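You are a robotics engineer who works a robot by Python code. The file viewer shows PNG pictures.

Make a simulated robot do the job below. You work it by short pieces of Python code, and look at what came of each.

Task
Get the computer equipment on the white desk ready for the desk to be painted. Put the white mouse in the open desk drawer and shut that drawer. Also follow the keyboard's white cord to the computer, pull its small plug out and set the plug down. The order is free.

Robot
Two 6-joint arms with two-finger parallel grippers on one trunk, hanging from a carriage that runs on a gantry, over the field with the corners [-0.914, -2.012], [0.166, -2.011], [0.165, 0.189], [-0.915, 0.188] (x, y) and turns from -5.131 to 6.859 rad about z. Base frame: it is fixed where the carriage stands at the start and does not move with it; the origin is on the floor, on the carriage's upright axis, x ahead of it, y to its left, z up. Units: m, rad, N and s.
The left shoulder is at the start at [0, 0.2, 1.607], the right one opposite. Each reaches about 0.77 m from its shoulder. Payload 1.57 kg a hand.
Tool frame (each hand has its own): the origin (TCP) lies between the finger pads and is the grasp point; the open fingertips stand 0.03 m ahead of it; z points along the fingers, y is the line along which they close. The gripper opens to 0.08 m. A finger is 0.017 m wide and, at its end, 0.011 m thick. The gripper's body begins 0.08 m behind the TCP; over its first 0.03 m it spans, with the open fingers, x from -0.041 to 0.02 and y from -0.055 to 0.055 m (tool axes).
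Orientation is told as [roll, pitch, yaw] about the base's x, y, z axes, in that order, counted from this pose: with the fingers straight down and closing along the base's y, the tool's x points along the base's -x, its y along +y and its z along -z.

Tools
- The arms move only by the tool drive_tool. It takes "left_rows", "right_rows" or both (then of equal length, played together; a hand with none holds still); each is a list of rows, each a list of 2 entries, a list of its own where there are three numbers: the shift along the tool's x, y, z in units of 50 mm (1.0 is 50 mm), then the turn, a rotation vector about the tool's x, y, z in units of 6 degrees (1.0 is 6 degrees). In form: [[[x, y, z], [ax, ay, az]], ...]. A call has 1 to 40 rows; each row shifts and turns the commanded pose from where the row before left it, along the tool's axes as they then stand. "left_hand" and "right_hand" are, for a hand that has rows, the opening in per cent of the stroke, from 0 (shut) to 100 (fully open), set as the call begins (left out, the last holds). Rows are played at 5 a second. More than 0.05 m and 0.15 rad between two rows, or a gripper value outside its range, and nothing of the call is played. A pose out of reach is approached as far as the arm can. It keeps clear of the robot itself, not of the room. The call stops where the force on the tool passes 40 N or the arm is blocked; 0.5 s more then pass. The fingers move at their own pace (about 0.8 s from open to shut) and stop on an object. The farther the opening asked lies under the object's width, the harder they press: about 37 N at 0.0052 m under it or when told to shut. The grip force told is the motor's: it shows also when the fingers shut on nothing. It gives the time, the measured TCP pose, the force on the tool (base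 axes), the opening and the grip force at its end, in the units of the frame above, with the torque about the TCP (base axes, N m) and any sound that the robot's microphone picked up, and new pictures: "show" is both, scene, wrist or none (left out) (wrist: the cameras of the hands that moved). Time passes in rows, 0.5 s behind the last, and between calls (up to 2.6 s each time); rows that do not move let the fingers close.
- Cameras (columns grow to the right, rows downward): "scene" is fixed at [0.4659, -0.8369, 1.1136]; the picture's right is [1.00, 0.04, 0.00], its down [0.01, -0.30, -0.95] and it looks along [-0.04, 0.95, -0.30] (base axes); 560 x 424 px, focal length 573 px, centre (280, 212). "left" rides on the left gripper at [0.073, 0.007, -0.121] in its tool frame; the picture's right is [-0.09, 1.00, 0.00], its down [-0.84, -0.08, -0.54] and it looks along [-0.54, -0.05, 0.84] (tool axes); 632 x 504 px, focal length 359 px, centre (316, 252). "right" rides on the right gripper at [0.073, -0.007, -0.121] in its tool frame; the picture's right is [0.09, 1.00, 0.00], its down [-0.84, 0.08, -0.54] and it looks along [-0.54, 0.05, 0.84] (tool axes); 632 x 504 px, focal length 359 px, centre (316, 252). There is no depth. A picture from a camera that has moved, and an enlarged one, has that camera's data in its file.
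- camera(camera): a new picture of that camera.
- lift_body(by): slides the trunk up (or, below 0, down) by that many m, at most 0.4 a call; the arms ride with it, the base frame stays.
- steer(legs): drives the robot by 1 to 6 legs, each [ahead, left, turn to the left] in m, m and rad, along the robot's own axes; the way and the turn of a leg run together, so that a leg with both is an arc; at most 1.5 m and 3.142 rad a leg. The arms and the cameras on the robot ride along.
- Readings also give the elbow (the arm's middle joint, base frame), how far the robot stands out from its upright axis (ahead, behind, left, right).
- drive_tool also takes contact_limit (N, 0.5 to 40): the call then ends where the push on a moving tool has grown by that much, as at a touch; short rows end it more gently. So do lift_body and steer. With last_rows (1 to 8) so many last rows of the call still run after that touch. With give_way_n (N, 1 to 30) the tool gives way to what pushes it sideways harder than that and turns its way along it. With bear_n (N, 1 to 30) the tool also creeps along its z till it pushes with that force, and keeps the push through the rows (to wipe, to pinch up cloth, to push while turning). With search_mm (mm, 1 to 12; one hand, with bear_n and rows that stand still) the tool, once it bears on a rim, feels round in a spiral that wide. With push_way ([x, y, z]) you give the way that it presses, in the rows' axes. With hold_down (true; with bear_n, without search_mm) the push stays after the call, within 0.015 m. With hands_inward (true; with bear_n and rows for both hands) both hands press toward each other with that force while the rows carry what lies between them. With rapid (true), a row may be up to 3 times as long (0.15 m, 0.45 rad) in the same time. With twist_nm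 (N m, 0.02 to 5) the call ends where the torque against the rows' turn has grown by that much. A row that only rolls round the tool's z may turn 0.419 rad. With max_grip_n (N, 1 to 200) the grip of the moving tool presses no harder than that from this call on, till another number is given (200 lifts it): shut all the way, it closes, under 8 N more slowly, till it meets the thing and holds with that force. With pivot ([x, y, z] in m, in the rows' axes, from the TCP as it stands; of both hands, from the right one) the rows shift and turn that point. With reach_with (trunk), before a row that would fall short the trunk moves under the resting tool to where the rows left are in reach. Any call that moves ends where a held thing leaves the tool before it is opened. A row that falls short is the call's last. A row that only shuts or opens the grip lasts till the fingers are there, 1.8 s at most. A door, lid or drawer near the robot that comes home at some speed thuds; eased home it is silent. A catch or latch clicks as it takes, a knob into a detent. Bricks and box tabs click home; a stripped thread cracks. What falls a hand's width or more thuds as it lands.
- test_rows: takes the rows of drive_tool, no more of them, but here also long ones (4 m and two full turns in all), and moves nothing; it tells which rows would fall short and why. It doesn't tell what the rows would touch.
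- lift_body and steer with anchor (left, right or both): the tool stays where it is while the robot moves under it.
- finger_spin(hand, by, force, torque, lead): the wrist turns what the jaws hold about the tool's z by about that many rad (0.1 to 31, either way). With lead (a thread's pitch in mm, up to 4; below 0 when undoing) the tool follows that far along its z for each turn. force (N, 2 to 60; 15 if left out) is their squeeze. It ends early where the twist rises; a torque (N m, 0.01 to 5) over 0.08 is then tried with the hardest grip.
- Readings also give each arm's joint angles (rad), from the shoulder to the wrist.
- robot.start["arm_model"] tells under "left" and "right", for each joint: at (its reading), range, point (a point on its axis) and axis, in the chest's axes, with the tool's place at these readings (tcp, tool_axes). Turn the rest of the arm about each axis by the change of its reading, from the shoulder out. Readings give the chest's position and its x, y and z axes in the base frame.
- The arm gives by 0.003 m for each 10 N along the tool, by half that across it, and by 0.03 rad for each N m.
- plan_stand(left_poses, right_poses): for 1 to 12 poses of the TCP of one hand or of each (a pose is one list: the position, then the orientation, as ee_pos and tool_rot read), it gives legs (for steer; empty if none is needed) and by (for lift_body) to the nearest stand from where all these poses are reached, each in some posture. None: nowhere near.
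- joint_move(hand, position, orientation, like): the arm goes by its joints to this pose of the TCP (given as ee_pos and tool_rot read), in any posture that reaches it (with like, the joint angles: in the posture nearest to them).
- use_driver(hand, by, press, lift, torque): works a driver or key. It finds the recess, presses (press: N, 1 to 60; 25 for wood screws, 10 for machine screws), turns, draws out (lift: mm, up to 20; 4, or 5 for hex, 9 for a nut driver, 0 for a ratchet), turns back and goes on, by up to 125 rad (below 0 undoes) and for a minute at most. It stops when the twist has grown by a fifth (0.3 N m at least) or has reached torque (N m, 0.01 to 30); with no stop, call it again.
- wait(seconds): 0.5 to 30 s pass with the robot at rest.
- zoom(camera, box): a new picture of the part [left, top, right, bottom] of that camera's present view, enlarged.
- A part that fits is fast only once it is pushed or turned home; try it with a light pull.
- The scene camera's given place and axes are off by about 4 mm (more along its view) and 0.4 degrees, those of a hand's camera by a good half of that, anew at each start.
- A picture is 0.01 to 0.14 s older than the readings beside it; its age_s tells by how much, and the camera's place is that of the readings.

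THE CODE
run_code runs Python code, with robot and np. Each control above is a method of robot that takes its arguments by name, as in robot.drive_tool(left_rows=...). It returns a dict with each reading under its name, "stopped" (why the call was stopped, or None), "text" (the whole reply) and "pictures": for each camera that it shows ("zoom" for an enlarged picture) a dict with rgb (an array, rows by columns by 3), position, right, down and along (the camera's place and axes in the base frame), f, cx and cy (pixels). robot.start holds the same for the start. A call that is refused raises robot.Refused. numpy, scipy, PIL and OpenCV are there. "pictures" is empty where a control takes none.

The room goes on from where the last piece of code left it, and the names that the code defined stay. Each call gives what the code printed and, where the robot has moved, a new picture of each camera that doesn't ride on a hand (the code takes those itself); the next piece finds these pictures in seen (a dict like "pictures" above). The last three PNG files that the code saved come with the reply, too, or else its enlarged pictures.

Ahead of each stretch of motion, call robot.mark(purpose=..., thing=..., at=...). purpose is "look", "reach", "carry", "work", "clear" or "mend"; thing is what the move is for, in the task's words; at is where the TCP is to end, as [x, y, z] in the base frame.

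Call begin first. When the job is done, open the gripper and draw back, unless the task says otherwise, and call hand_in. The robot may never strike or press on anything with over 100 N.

Request:
begin()

```text
The code runs in /workdir/runs/start0.
time_s: 0.0
left_ee_pos: [0.2289, 0.1987, 1.0331]
left_tool_rot: [0.0, -0.501, 0.0]
left_wrist_force: [0.2, 0.5, -0.4]
left_torque: [-0.01, -0.01, 0.02]
left_grip_width: 0.0799
left_grasp_force: 0.0
left_joint angles: [0.0, -0.44, 0.0, 1.766, 0.002, -0.826, -0.002]
left_elbow: [-0.1011, 0.1991, 1.3168]
right_ee_pos: [0.3921, -0.0652, 1.0332]
right_tool_rot: [0.0, 0.0, 0.001]
right_wrist_force: [-0.4, -0.6, -0.1]
right_torque: [0.05, -0.04, 0.02]
right_grip_width: 0.0799
right_grasp_force: 0.1
right_joint angles: [-0.328, 0.798, 0.0, 0.162, 0.0, -0.96, 0.328]
right_elbow: [0.2285, -0.121, 1.4202]
trunk travel left (down, up): [-0.607, 0.029]
robot x, y, heading: [0.003, 0.0017, 0.0]
stands out: [0.439, 0.153, 0.263, 0.28]
chest position: [0.0009, 0.0001, 1.6076]
chest axes: [[1.0, 0.0, 0.0], [0.0, 1.0, 0.0], [0.0, 0.0, 1.0]]
at 0 s; pictures: scene
```

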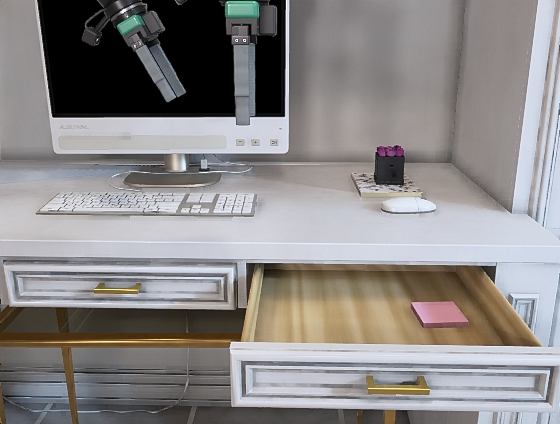

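```python
from PIL import Image
print({k:v for k,v in robot.start.items() if k not in('pictures','text')})
def sv(p,name,s=1):
    im=Image.fromarray(p['rgb'])
    if s!=1: im=im.resize((int(im.width*s),int(im.height*s)),Image.LANCZOS)
    im.save(name)
S0=robot.start['pictures']['scene']
print({k:v for k,v in S0.items() if k!='rgb'})
L=robot.camera(camera='left')['pictures']['left'];R=robot.camera(camera='right')['pictures']['right']
sv(S0,'s.png',2);sv(L,'l.png',1.5);sv(R,'r.png',1.5)
for p in (L,R): print({k:v for k,v in p.items() if k!='rgb'})
```

```text
{'stopped': None, 'time_s': 0.0, 'left_ee_pos': [0.2289, 0.1987, 1.0331], 'left_tool_rot': [0.0, -0.501, 0.0], 'left_wrist_force': [0.2, 0.5, -0.4], 'left_torque': [-0.01, -0.01, 0.02], 'left_grip_width': 0.0799, 'left_grasp_force': 0.0, 'left_joint angles': [0.0, -0.44, 0.0, 1.766, 0.002, -0.826, -0.002], 'left_elbow': [-0.1011, 0.1991, 1.3168], 'right_ee_pos': [0.3921, -0.0652, 1.0332], 'right_tool_rot': [0.0, 0.0, 0.001], 'right_wrist_force': [-0.4, -0.6, -0.1], 'right_torque': [0.05, -0.04, 0.02], 'right_grip_width': 0.0799, 'right_grasp_force': 0.1, 'right_joint angles': [-0.328, 0.798, 0.0, 0.162, 0.0, -0.96, 0.328], 'right_elbow': [0.2285, -0.121, 1.4202], 'trunk travel left (down, up)': [-0.607, 0.029], 'robot x, y, heading': [0.003, 0.0017, 0.0], 'stands out': [0.439, 0.153, 0.263, 0.28], 'chest position': [0.0009, 0.0001, 1.6076], 'chest axes': [[1.0, 0.0, 0.0], [0.0, 1.0, 0.0], [0.0, 0.0, 1.0]], 'arm_model': {'left': {'at': [0.00017, -0.44035, 0.0, 1.76662, 0.00192, -0.82519, -0.00122], 'range': [[-1.8675, 1.8675], [-1.15192, 2.16421], [0.0, 0.0], [0.03491, 2.56563], [-2.86234, 2.86234], [-0.95993, 2.00713], [-3.00197, 3.00197]], 'point': [[0.0, 0.1996, 0.0952], [0.0, 0.1996, 0.0], [-0.0387, 0.1996, -0.0822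], [-0.0989, 0.1996, -0.2882], [-0.034, 0.1996, -0.3389], [0.1212, 0.1996, -0.3776], [0.1548, 0.1995, -0.4389]], 'axis': [[0.0, 0.0, 1.0], [0.0002, -1.0, 0.0], [0.0, 0.0, 0.0], [0.0002, -1.0, 0.0], [-0.9703, -0.0002, 0.242], [0.0006, -1.0, 0.0019], [-0.4805, 0.0014, 0.877]], 'slides': [False, False, False, False, False, False, False], 'tcp': [0.2293, 0.1993, -0.5749], 'tool_axes': [[-0.877, -0.0002, -0.4805], [0.0005, 1.0, -0.0013], [0.4805, -0.0014, -0.877]]}, 'right': {'at': [-0.32847, 0.79831, 0.0, 0.16162, 0.0, -0.95993, 0.32847], 'range': [[-1.8675, 1.8675], [-1.15192, 2.16421], [0.0, 0.0], [0.03491, 2.56563], [-2.86234, 2.86234], [-0.95993, 2.00713], [-3.00197, 3.00197]], 'point': [[0.0, -0.1996, 0.0952], [0.0, -0.1996, 0.0], [0.0616, -0.1786, -0.0634], [0.2274, -0.122, -0.1874], [0.2676, -0.1083, -0.2579], [0.3916, -0.0661, -0.3496], [0.3916, -0.0661, -0.4196]], 'axis': [[0.0, 0.0, -1.0], [0.3226, -0.9465, 0.0], [0.0, 0.0, 0.0], [0.3226, -0.9465, 0.0], [0.7754, 0.2643, -0.5735], [0.3227, -0.9465, 0.0], [0.0001, 0.0, -1.0]], 'slides': [False, False, False, False, False, False, False], 'tcp': [0.3916, -0.0661, -0.5746], 'tool_axes': [[-1.0, -0.0001, -0.0001], [-0.0001, 1.0, 0.0], [0.0001, 0.0, -1.0]]}}}
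{'position': array([ 0.4659, -0.8369,  1.1136]), 'right': array([0.9993, 0.0371, 0.    ]), 'down': array([ 0.0112, -0.3017, -0.9533]), 'along': array([-0.0354,  0.9527, -0.3019]), 'f': 573.3, 'cx': 280.0, 'cy': 212.0, 'age_s': 0.104}
{'position': array([0.1073, 0.2066, 1.1052]), 'right': array([0.0806, 0.9958, 0.0436]), 'down': array([ 0.4742, -0.0768,  0.877 ]), 'along': array([ 0.8767, -0.05  , -0.4784]), 'f': 358.7, 'cx': 316.0, 'cy': 252.0, 'age_s': 0.027}
{'position': array([ 0.3195, -0.0728,  1.1541]), 'right': array([-9.250e-02,  9.957e-01,  4.000e-04]), 'down': array([0.8362, 0.0775, 0.5428]), 'along': array([ 0.5405,  0.0506, -0.8398]), 'f': 358.7, 'cx': 316.0, 'cy': 252.0, 'age_s': 0.045}
at 0 s; pictures: s.png, l.png, r.png
```

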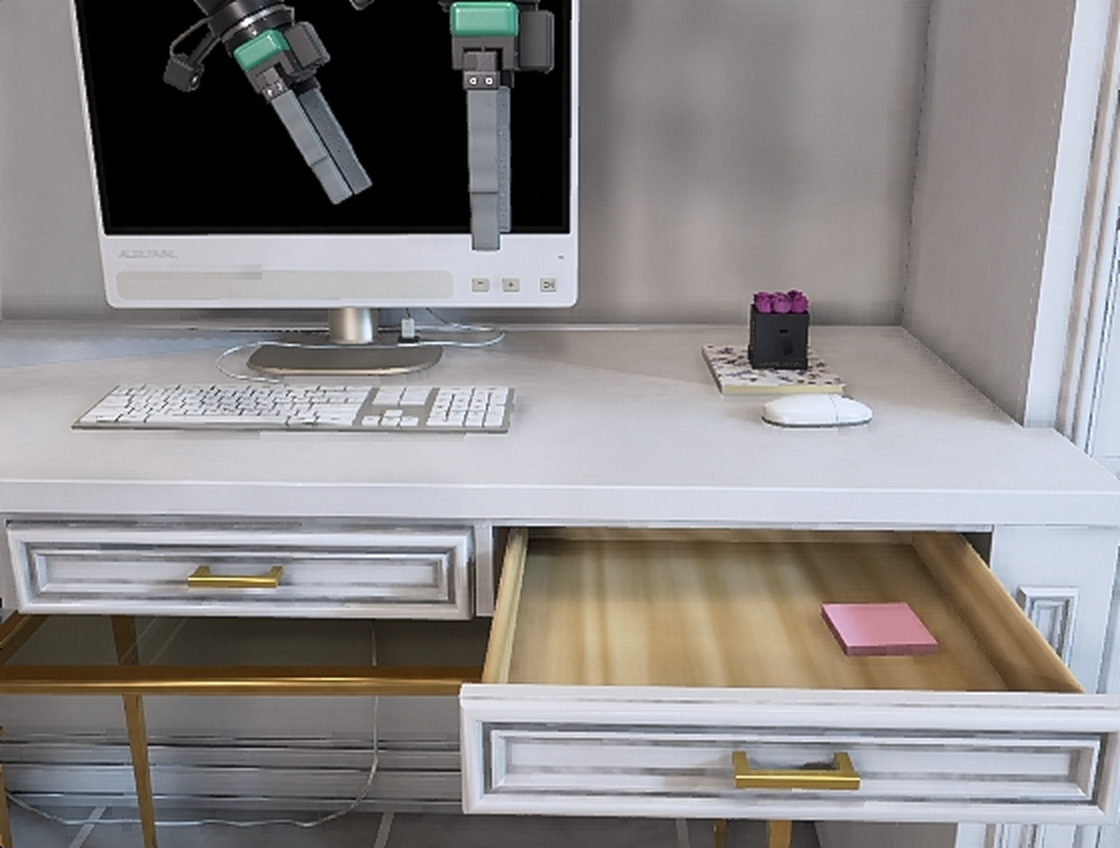

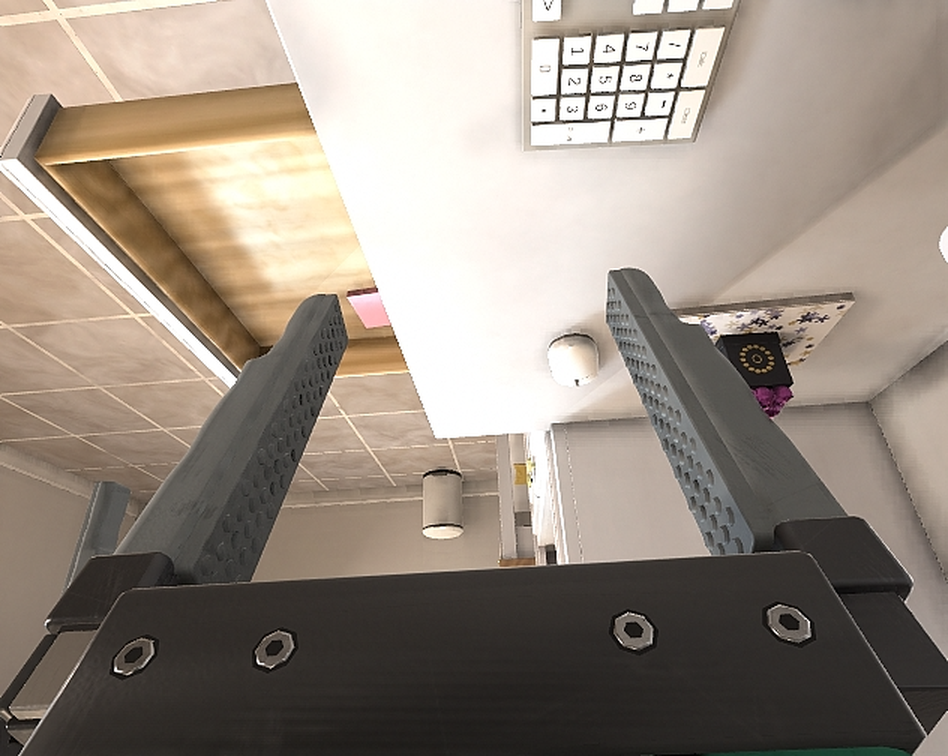

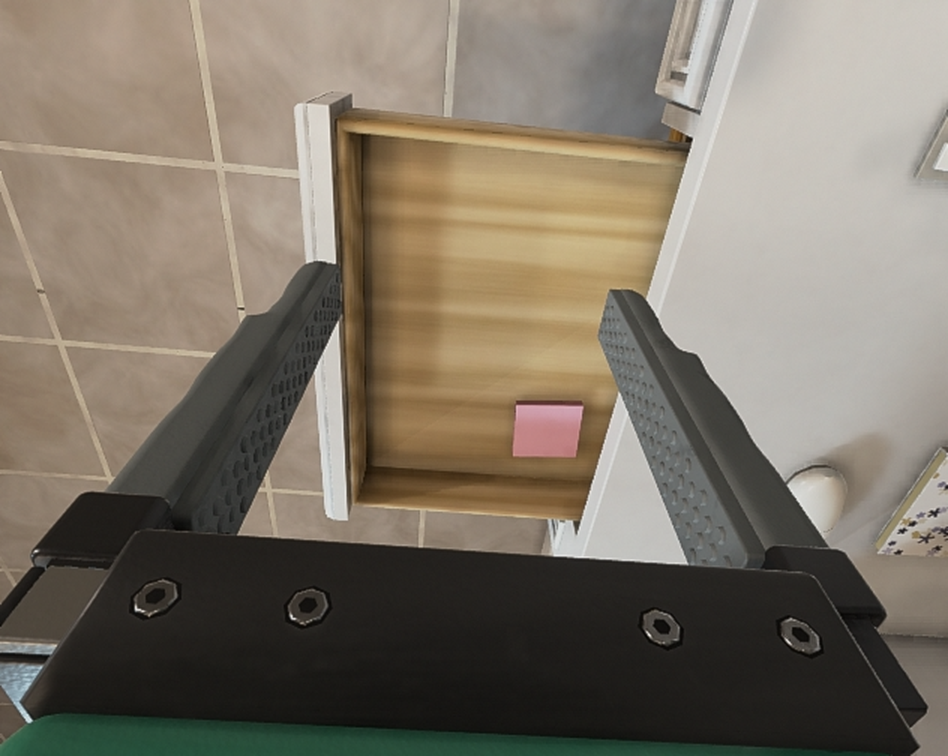

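```python
Z=[]
for i,b in enumerate([[100,135,270,215],[175,140,265,190],[340,135,450,225]]):
    r=robot.zoom(camera='scene',box=b); p=r['pictures']['zoom']; Z.append(p); sv(p,f'z{i}.png',1.5); print(p['rgb'].shape,{k:v for k,v in p.items() if k!='rgb'})
```

```text
(424, 560, 3) {'position': array([ 0.4659, -0.8369,  1.1136]), 'right': array([0.9993, 0.0371, 0.    ]), 'down': array([ 0.0112, -0.3017, -0.9533]), 'along': array([-0.0354,  0.9527, -0.3019]), 'f': 1888.5, 'cx': 592.9, 'cy': 333.9, 'age_s': 0.104}
(424, 560, 3) {'position': array([ 0.4659, -0.8369,  1.1136]), 'right': array([0.9993, 0.0371, 0.    ]), 'down': array([ 0.0112, -0.3017, -0.9533]), 'along': array([-0.0354,  0.9527, -0.3019]), 'f': 3567.1, 'cx': 653.3, 'cy': 504.4, 'age_s': 0.104}
(424, 560, 3) {'position': array([ 0.4659, -0.8369,  1.1136]), 'right': array([0.9993, 0.0371, 0.    ]), 'down': array([ 0.0112, -0.3017, -0.9533]), 'along': array([-0.0354,  0.9527, -0.3019]), 'f': 2700.8, 'cx': -261.8, 'cy': 362.8, 'age_s': 0.104}
at 0 s; pictures: z0.png, z1.png, z2.png
```

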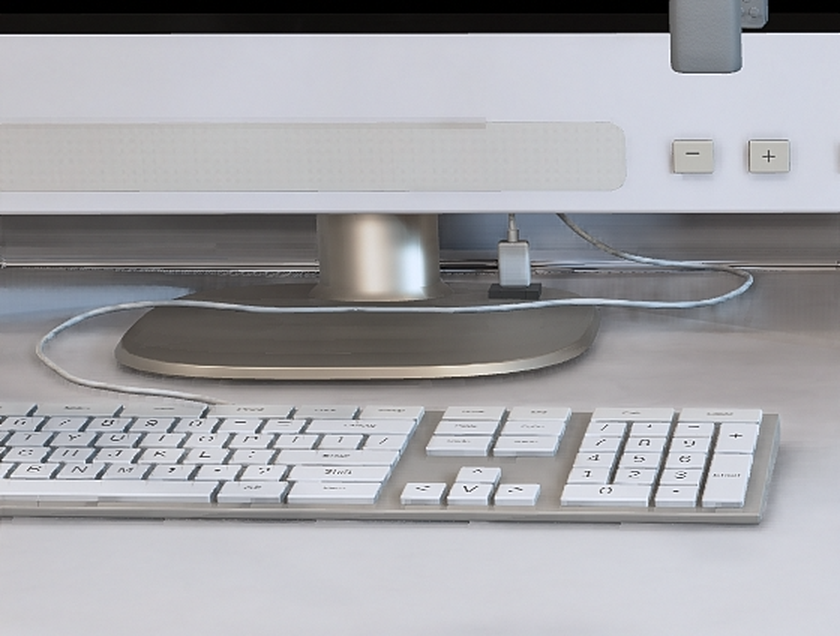

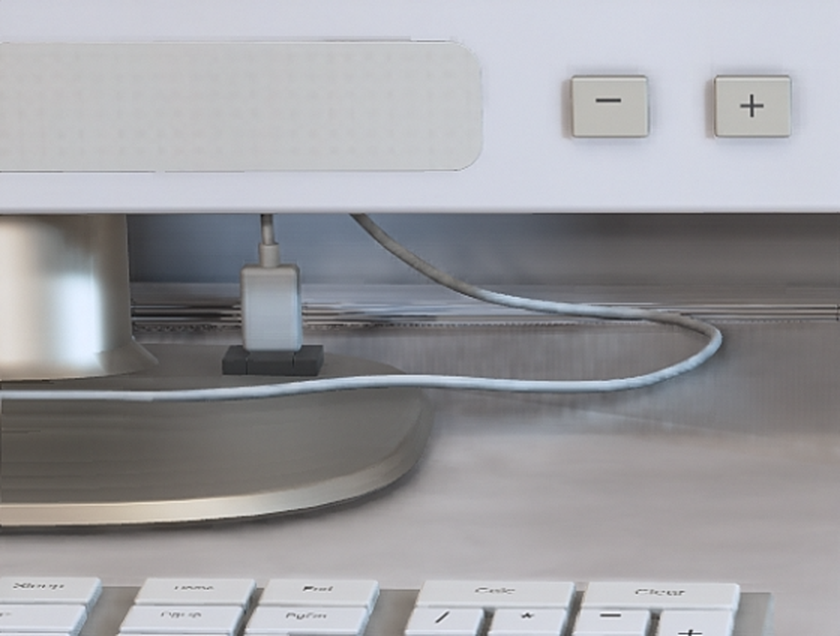

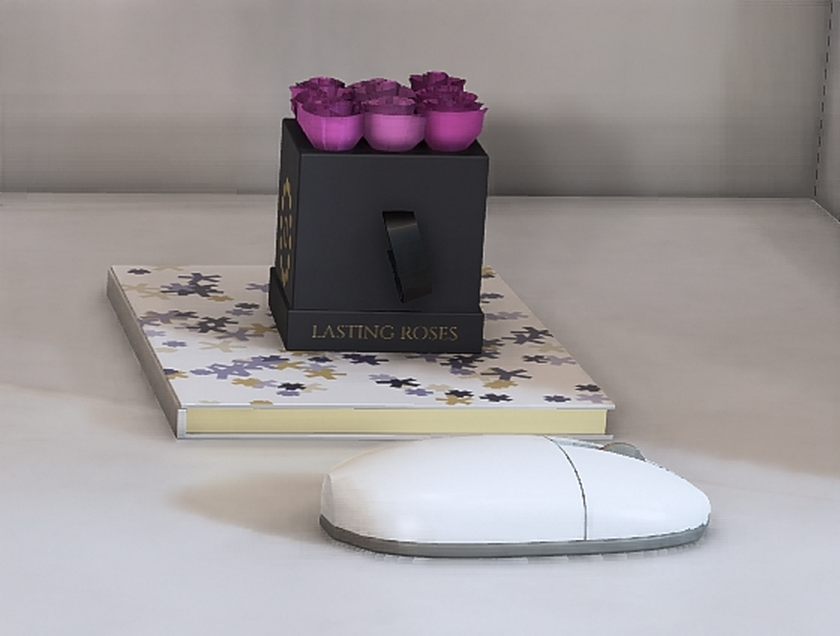

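```python
def ray(p,u,v):
    d=np.array(p['along'])+np.array(p['right'])*(u-p['cx'])/p['f']+np.array(p['down'])*(v-p['cy'])/p['f']
    return np.array(p['position']),d/np.linalg.norm(d)
def tri(*obs):
    A=np.zeros((3,3));b=np.zeros(3);rs=[]
    for p,u,v in obs:
        o,d=ray(p,u,v);M=np.eye(3)-np.outer(d,d);A+=M;b+=M@o;rs.append((o,M))
    x=np.linalg.solve(A,b)
    return np.round(x,4),[round(float(np.linalg.norm(M@(x-o))),4) for o,M in rs]
def onp(p,u,v,val,ax=2):
    o,d=ray(p,u,v);return np.round(o+d*(val-o[ax])/d[ax],4)
def proj(p,x):
    d=np.array(x)-p['position'];z=d@p['along']
    return np.array([p['cx']+p['f']*(d@p['right'])/z,p['cy']+p['f']*(d@p['down'])/z])
print('kb FR',tri((S0,509/2,430/2),(L,525/1.5,150/1.5),(R,915/1.5,178/1.5)))
print('kb BR',tri((S0,516/2,388/2),(L,695/1.5,141/1.5)))
print('mouse',tri((S0,816/2,406/2),(L,573/1.5,358/1.5)))
print('pad TL back',tri((S0,822/2,603/2),(R,583/1.5,405/1.5)))
print('pad front L',tri((S0,845/2,646/2),(R,516/1.5,404/1.5),(L,347/1.5,295/1.5)))
print('pad front R',tri((S0,938/2,645/2),(R,512/1.5,456/1.5),(L,366/1.5,328/1.5)))
print('drawer front top left',tri((S0,461/2,686/2),(R,350/1.5,95/1.5)))
print('book FL',tri((S0,721/2,386/2),(R,944/1.5,448/1.5)))
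print('book BL',tri((S0,703/2,345/2),(L,853/1.5,298/1.5)))
for i,(c,b) in enumerate([('left',[330,180,430,280]),('left',[0,30,260,260]),('right',[180,40,480,370])]):
    r=robot.zoom(camera=c,box=b); p=r['pictures']['zoom']; Z.append(p); sv(p,f'z{i}.png',1.5)
```

```text
kb FR (array([0.3769, 0.237 , 0.7683]), [0.0021, 0.002, 0.0007])
kb BR (array([0.3755, 0.3573, 0.7774]), [0.0025, 0.0025])
mouse (array([0.6852, 0.2968, 0.7749]), [0.002, 0.002])
pad TL back (array([0.662 , 0.0829, 0.6602]), [0.0002, 0.0002])
pad front L (array([0.6686, 0.0094, 0.6581]), [0.0012, 0.0018, 0.0017])
pad front R (array([0.7457, 0.0148, 0.6586]), [0.0019, 0.0016, 0.0023])
drawer front top left (array([ 0.3707, -0.1584,  0.7126]), [0.0034, 0.0034])
book FL (array([0.5993, 0.3869, 0.773 ]), [0.0016, 0.0016])
book BL (array([0.5958, 0.5824, 0.774 ]), [0.0034, 0.0034])
at 0 s; pictures: z0.png, z1.png, z2.png
```

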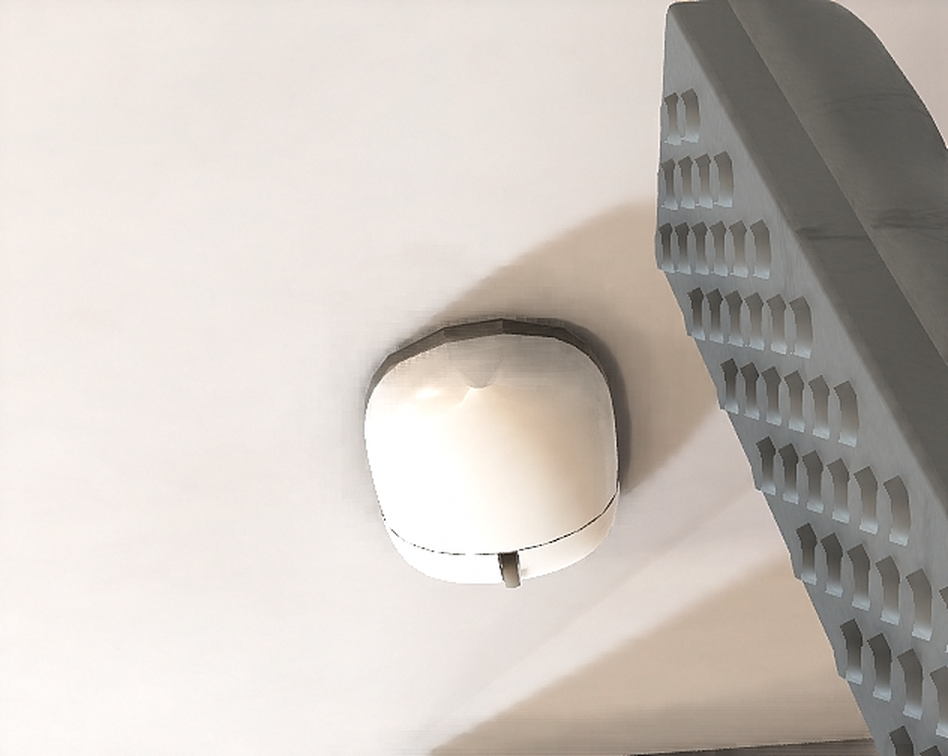

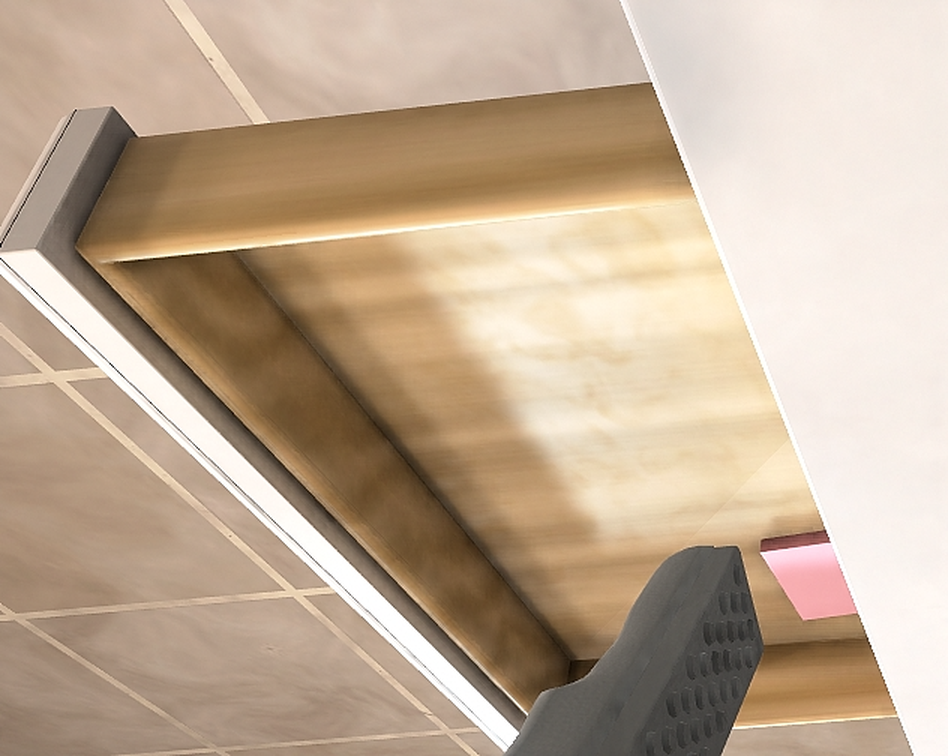

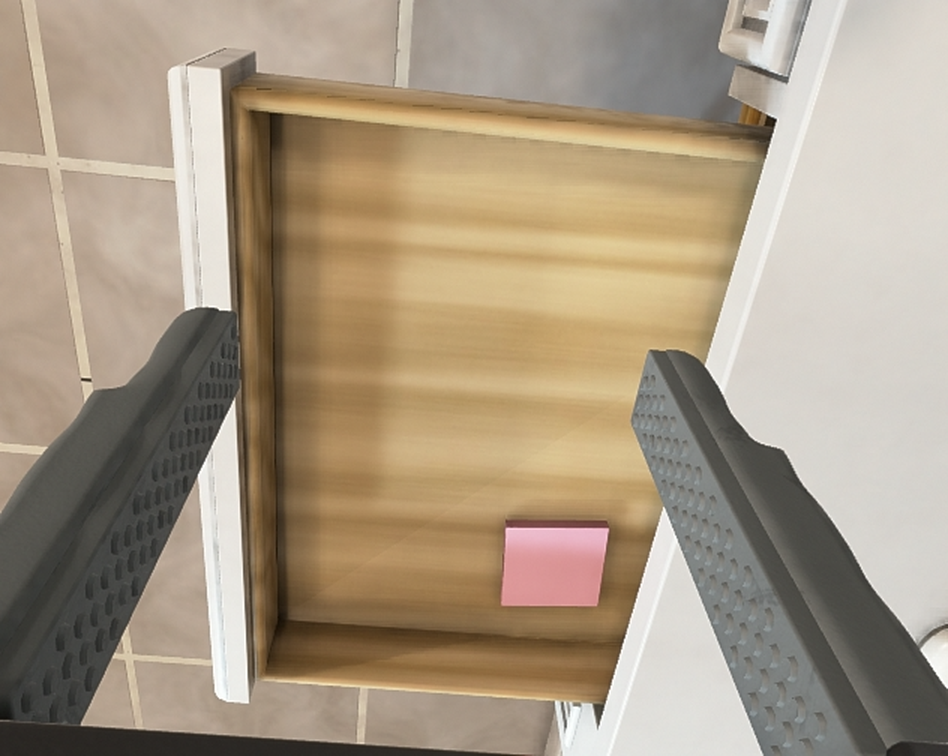

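```python
zd=0.76
z0,z1,z2,lz0,lz1,rz=Z
print('desk front edge scene',onp(S0,0,480/2,zd),onp(S0,559,491/2,zd))
print('desk front edge L',onp(L,268/1.5,0,zd),onp(L,436/1.5,437/1.5,zd))
print('desk front edge R',onp(rz,840/1.5,0,zd),onp(rz,612/1.5,720/1.5,zd))
print('desk back',onp(S0,600/2,327/2,zd),onp(S0,902/2,326/2,zd),'side',onp(S0,1024/2,427/2,zd), onp(L,870/1.5,403/1.5,zd),onp(L,552/1.5,424/1.5,zd))
print('corner',tri((S0,902/2,326/2),(L,870/1.5,403/1.5)),tri((S0,1024/2,427/2),(L,552/1.5,424/1.5)))
print('foot front',onp(z0,350/1.5,380/1.5,zd),'left',onp(z0,115/1.5,358/1.5,zd),'right',onp(z0,598/1.5,335/1.5,zd))
for zz in (0.765,0.77,0.775,0.78,0.785,0.79):
    print(zz,'socket front bottom',onp(z1,272/1.5,375/1.5,zz),'neck front',onp(z0,380/1.5,301/1.5,zz),'foot back',onp(z1,180/1.5,343/1.5,zz))
for y in (0.4,0.45,0.5,0.55,0.6):
    print(y,'screen BR',onp(S0,577/2,308/2,y,1),'plug top',onp(z1,270/1.5,265/1.5,y,1),'plug bot',onp(z1,272/1.5,350/1.5,y,1), 'w',onp(z1,302/1.5,320/1.5,y,1)[0]-onp(z1,242/1.5,320/1.5,y,1)[0])
print('screen corner?',tri((S0,577/2,303/2),(L,940/1.5,245/1.5)))
print('mouse',onp(z2,320/1.5,525/1.5,zd+.003),onp(z2,711/1.5,520/1.5,zd+.005),onp(z2,520/1.5,558/1.5,zd))
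print('mouse L',onp(lz0,500/1.5,320/1.5,zd),onp(lz0,365/1.5,430/1.5,zd+.01),onp(lz0,619/1.5,440/1.5,zd+.01))
print('wheel',tri((z2,622/1.5,443/1.5),(lz0,511/1.5,572/1.5)))
print('drawer TL',tri((rz,220/1.5,68/1.5),(lz1,36/1.5,251/1.5)),tri((rz,255/1.5,50/1.5),(lz1,112/1.5,107/1.5)))
print('drawer inner floor corner',tri((rz,287/1.5,621/1.5),(lz1,570/1.5,660/1.5)))
r=robot.zoom(camera='left',box=[532,100,632,220]); sv(r['pictures']['zoom'],'z0.png')
r=robot.zoom(camera='scene',box=[220,250,560,424]); dz=r['pictures']['zoom'];sv(dz,'z1.png',2)
r=robot.zoom(camera='scene',box=[0,230,280,424]); sv(r['pictures']['zoom'],'z2.png',2)
```

```text
desk front edge scene [-0.0647  0.0965  0.76  ] [0.9124 0.1056 0.76  ]
desk front edge L [0.2666 0.0894 0.76  ] [0.9342 0.0913 0.76  ]
desk front edge R [0.32   0.0927 0.76  ] [0.7567 0.0876 0.76  ]
desk back [0.4635 0.7285 0.76  ] [0.8857 0.7505 0.76  ] side [0.8946 0.2863 0.76  ] [0.9228 0.7848 0.76  ] [0.9148 0.2829 0.76  ]
corner (array([0.8912, 0.7632, 0.7649]), [0.0079, 0.0079]) (array([0.8935, 0.2805, 0.7653]), [0.0036, 0.0036])
foot front [0.1598 0.4605 0.76  ] left [0.0353 0.4973 0.76  ] right [0.2664 0.5519 0.76  ]
0.765 socket front bottom [0.2149 0.6077 0.765 ] neck front [0.1452 0.6002 0.765 ] foot back [0.1823 0.6455 0.765 ]
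0.77 socket front bottom [0.2185 0.5869 0.77  ] neck front [0.1498 0.5796 0.77  ] foot back [0.1864 0.6243 0.77  ]
0.775 socket front bottom [0.2221 0.5662 0.775 ] neck front [0.1544 0.559  0.775 ] foot back [0.1904 0.603  0.775 ]
0.78 socket front bottom [0.2257 0.5455 0.78  ] neck front [0.159  0.5384 0.78  ] foot back [0.1945 0.5817 0.78  ]
0.785 socket front bottom [0.2293 0.5248 0.785 ] neck front [0.1636 0.5177 0.785 ] foot back [0.1986 0.5605 0.785 ]
0.79 socket front bottom [0.2329 0.5041 0.79  ] neck front [0.1682 0.4971 0.79  ] foot back [0.2026 0.5392 0.79  ]
0.4 screen BR [0.4386 0.4    0.8553] plug top [0.2516 0.4    0.8419] plug bot [0.2512 0.4    0.8212] w 0.01429999999999998
0.45 screen BR [0.4375 0.45   0.8448] plug top [0.2429 0.45   0.8309] plug bot [0.2426 0.45   0.8094] w 0.014900000000000024
0.5 screen BR [0.4364 0.5    0.8344] plug top [0.2343 0.5    0.8199] plug bot [0.2339 0.5    0.7976] w 0.015500000000000014
0.55 screen BR [0.4353 0.55   0.824 ] plug top [0.2256 0.55   0.8089] plug bot [0.2252 0.55   0.7858] w 0.016100000000000003
0.6 screen BR [0.4342 0.6    0.8135] plug top [0.2169 0.6    0.7979] plug bot [0.2165 0.6    0.7739] w 0.01670000000000002
screen corner? (array([0.438 , 0.5397, 0.8368]), [0.005, 0.005])
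mouse [0.6314 0.2957 0.763 ] [0.7446 0.2983 0.765 ] [0.6858 0.2756 0.76  ]
mouse L [0.6496 0.2979 0.76  ] [0.6784 0.2664 0.77  ] [0.6929 0.3294 0.77  ]
wheel (array([0.7188, 0.3022, 0.7887]), [0.002, 0.002])
drawer TL (array([ 0.3743, -0.171 ,  0.7258]), [0.0012, 0.0012]) (array([ 0.3741, -0.1708,  0.6411]), [0.0011, 0.0011])
drawer inner floor corner (array([ 0.7807, -0.1562,  0.6549]), [0.0014, 0.0014])
at 0 s; pictures: z0.png, z1.png, z2.png
```

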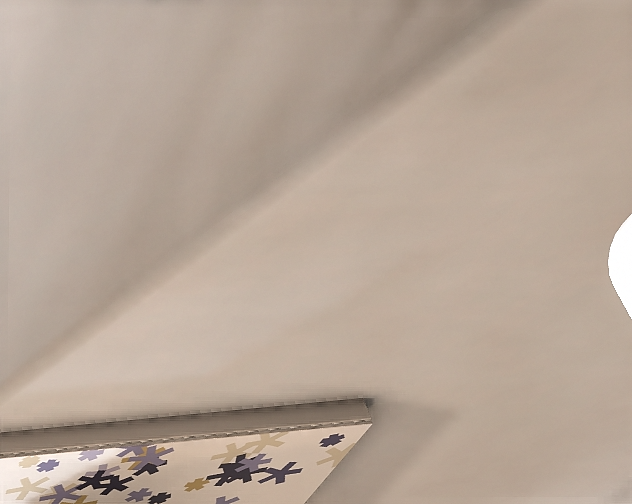

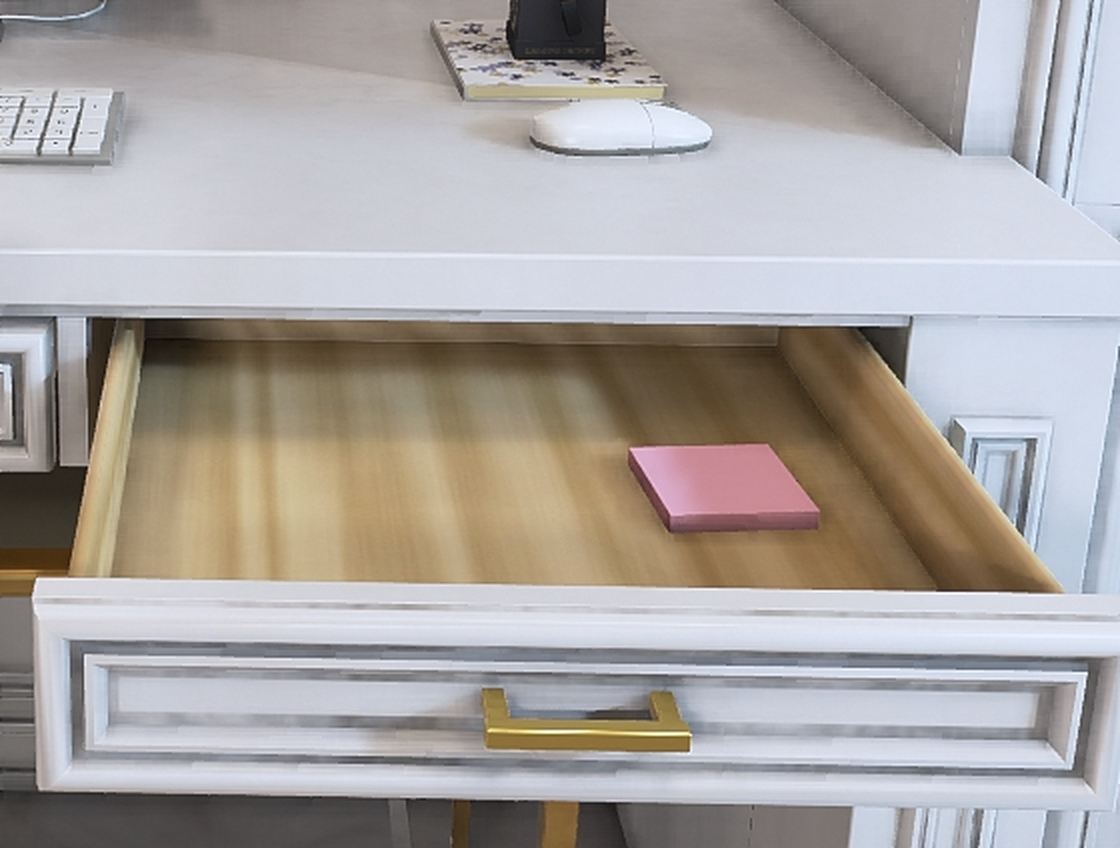

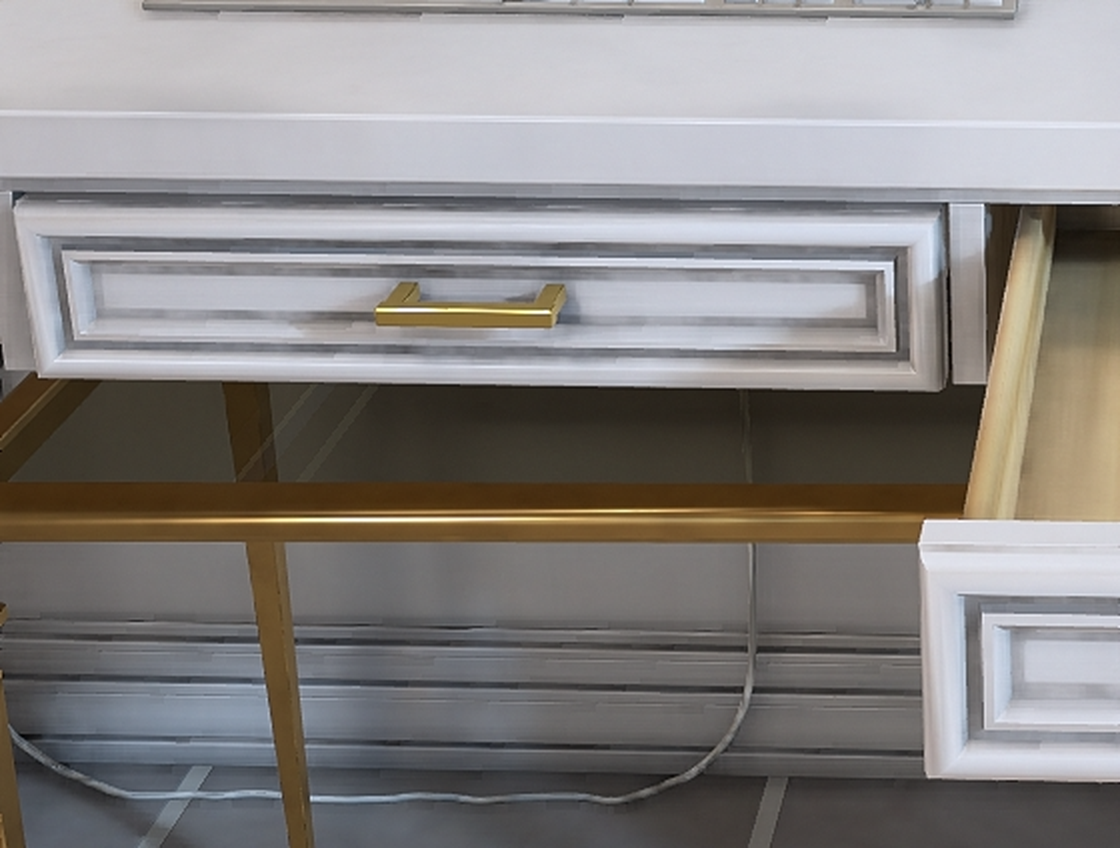

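```python
r=robot.zoom(camera='scene',box=[170,0,340,130]); gz=r['pictures']['zoom'];sv(gz,'z0.png',2)
r=robot.zoom(camera='scene',box=[60,0,210,114]); gz2=r['pictures']['zoom'];sv(gz2,'z1.png',2)
r=robot.zoom(camera='scene',box=[20,0,300,212]); mz=r['pictures']['zoom'];sv(mz,'z2.png',2)
for u,v in [(106,300),(73,0),(577,300),(579,0)]: print(onp(S0,u/2,v/2,0.53,1))
from scipy.spatial.transform import Rotation as Rot
from scipy.optimize import least_squares
AM=robot.start['arm_model']
R0=np.diag([-1.,1,-1])
def rpy2R(r): return Rot.from_euler('xyz',r).as_matrix()@R0
def R2rpy(M): return Rot.from_matrix(M@R0.T).as_euler('xyz')
print(rpy2R([0,-.501,0]).T)
def fk(h,q):
    m=AM[h];Rm=np.eye(3);t=np.zeros(3);pts=[]
    for i in range(7):
        p=np.array(m['point'][i]);a=np.array(m['axis'][i]);pts.append(Rm@p+t)
        if i==2: continue
        Ri=Rot.from_rotvec(a/np.linalg.norm(a)*(q[i]-m['at'][i])).as_matrix()
        t=Rm@(p-Ri@p)+t;Rm=Rm@Ri
    return Rm@np.array(m['tcp'])+t,Rm@np.array(m['tool_axes']).T,np.array(pts)
print(fk('left',[0]*7))
```

```text
[-0.1429  0.53    0.8336]
[-0.139   0.53    1.1796]
[0.4357 0.53   0.838 ]
[0.4364 0.53   1.1786]
[[-0.8771027   0.         -0.48030288]
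 [ 0.          1.          0.        ]
 [ 0.48030288  0.         -0.8771027 ]]
(array([-4.05258898e-05,  1.99569614e-01, -7.63032420e-01]), array([[-1.00000463e+00, -1.73227530e-05,  1.40929619e-04],
       [-3.11832561e-05,  1.00000097e+00, -9.36736028e-05],
       [-1.41206562e-04, -7.40257208e-05, -1.00000559e+00]]), array([[ 0.00000000e+00,  1.99600000e-01,  9.52000000e-02],
       [ 0.00000000e+00,  1.99600000e-01,  0.00000000e+00],
       [ 3.01341846e-05,  1.99607741e-01, -9.08544387e-02],
       [ 3.33818197e-02,  1.99620781e-01, -3.02863177e-01],
       [-9.78817961e-05,  1.99606797e-01, -3.78106843e-01],
       [-7.32810203e-05,  1.99575743e-01, -5.38059113e-01],
       [-5.08824742e-05,  1.99567043e-01, -6.07963758e-01]]))
at 0 s; pictures: z0.png, z1.png, z2.png
```

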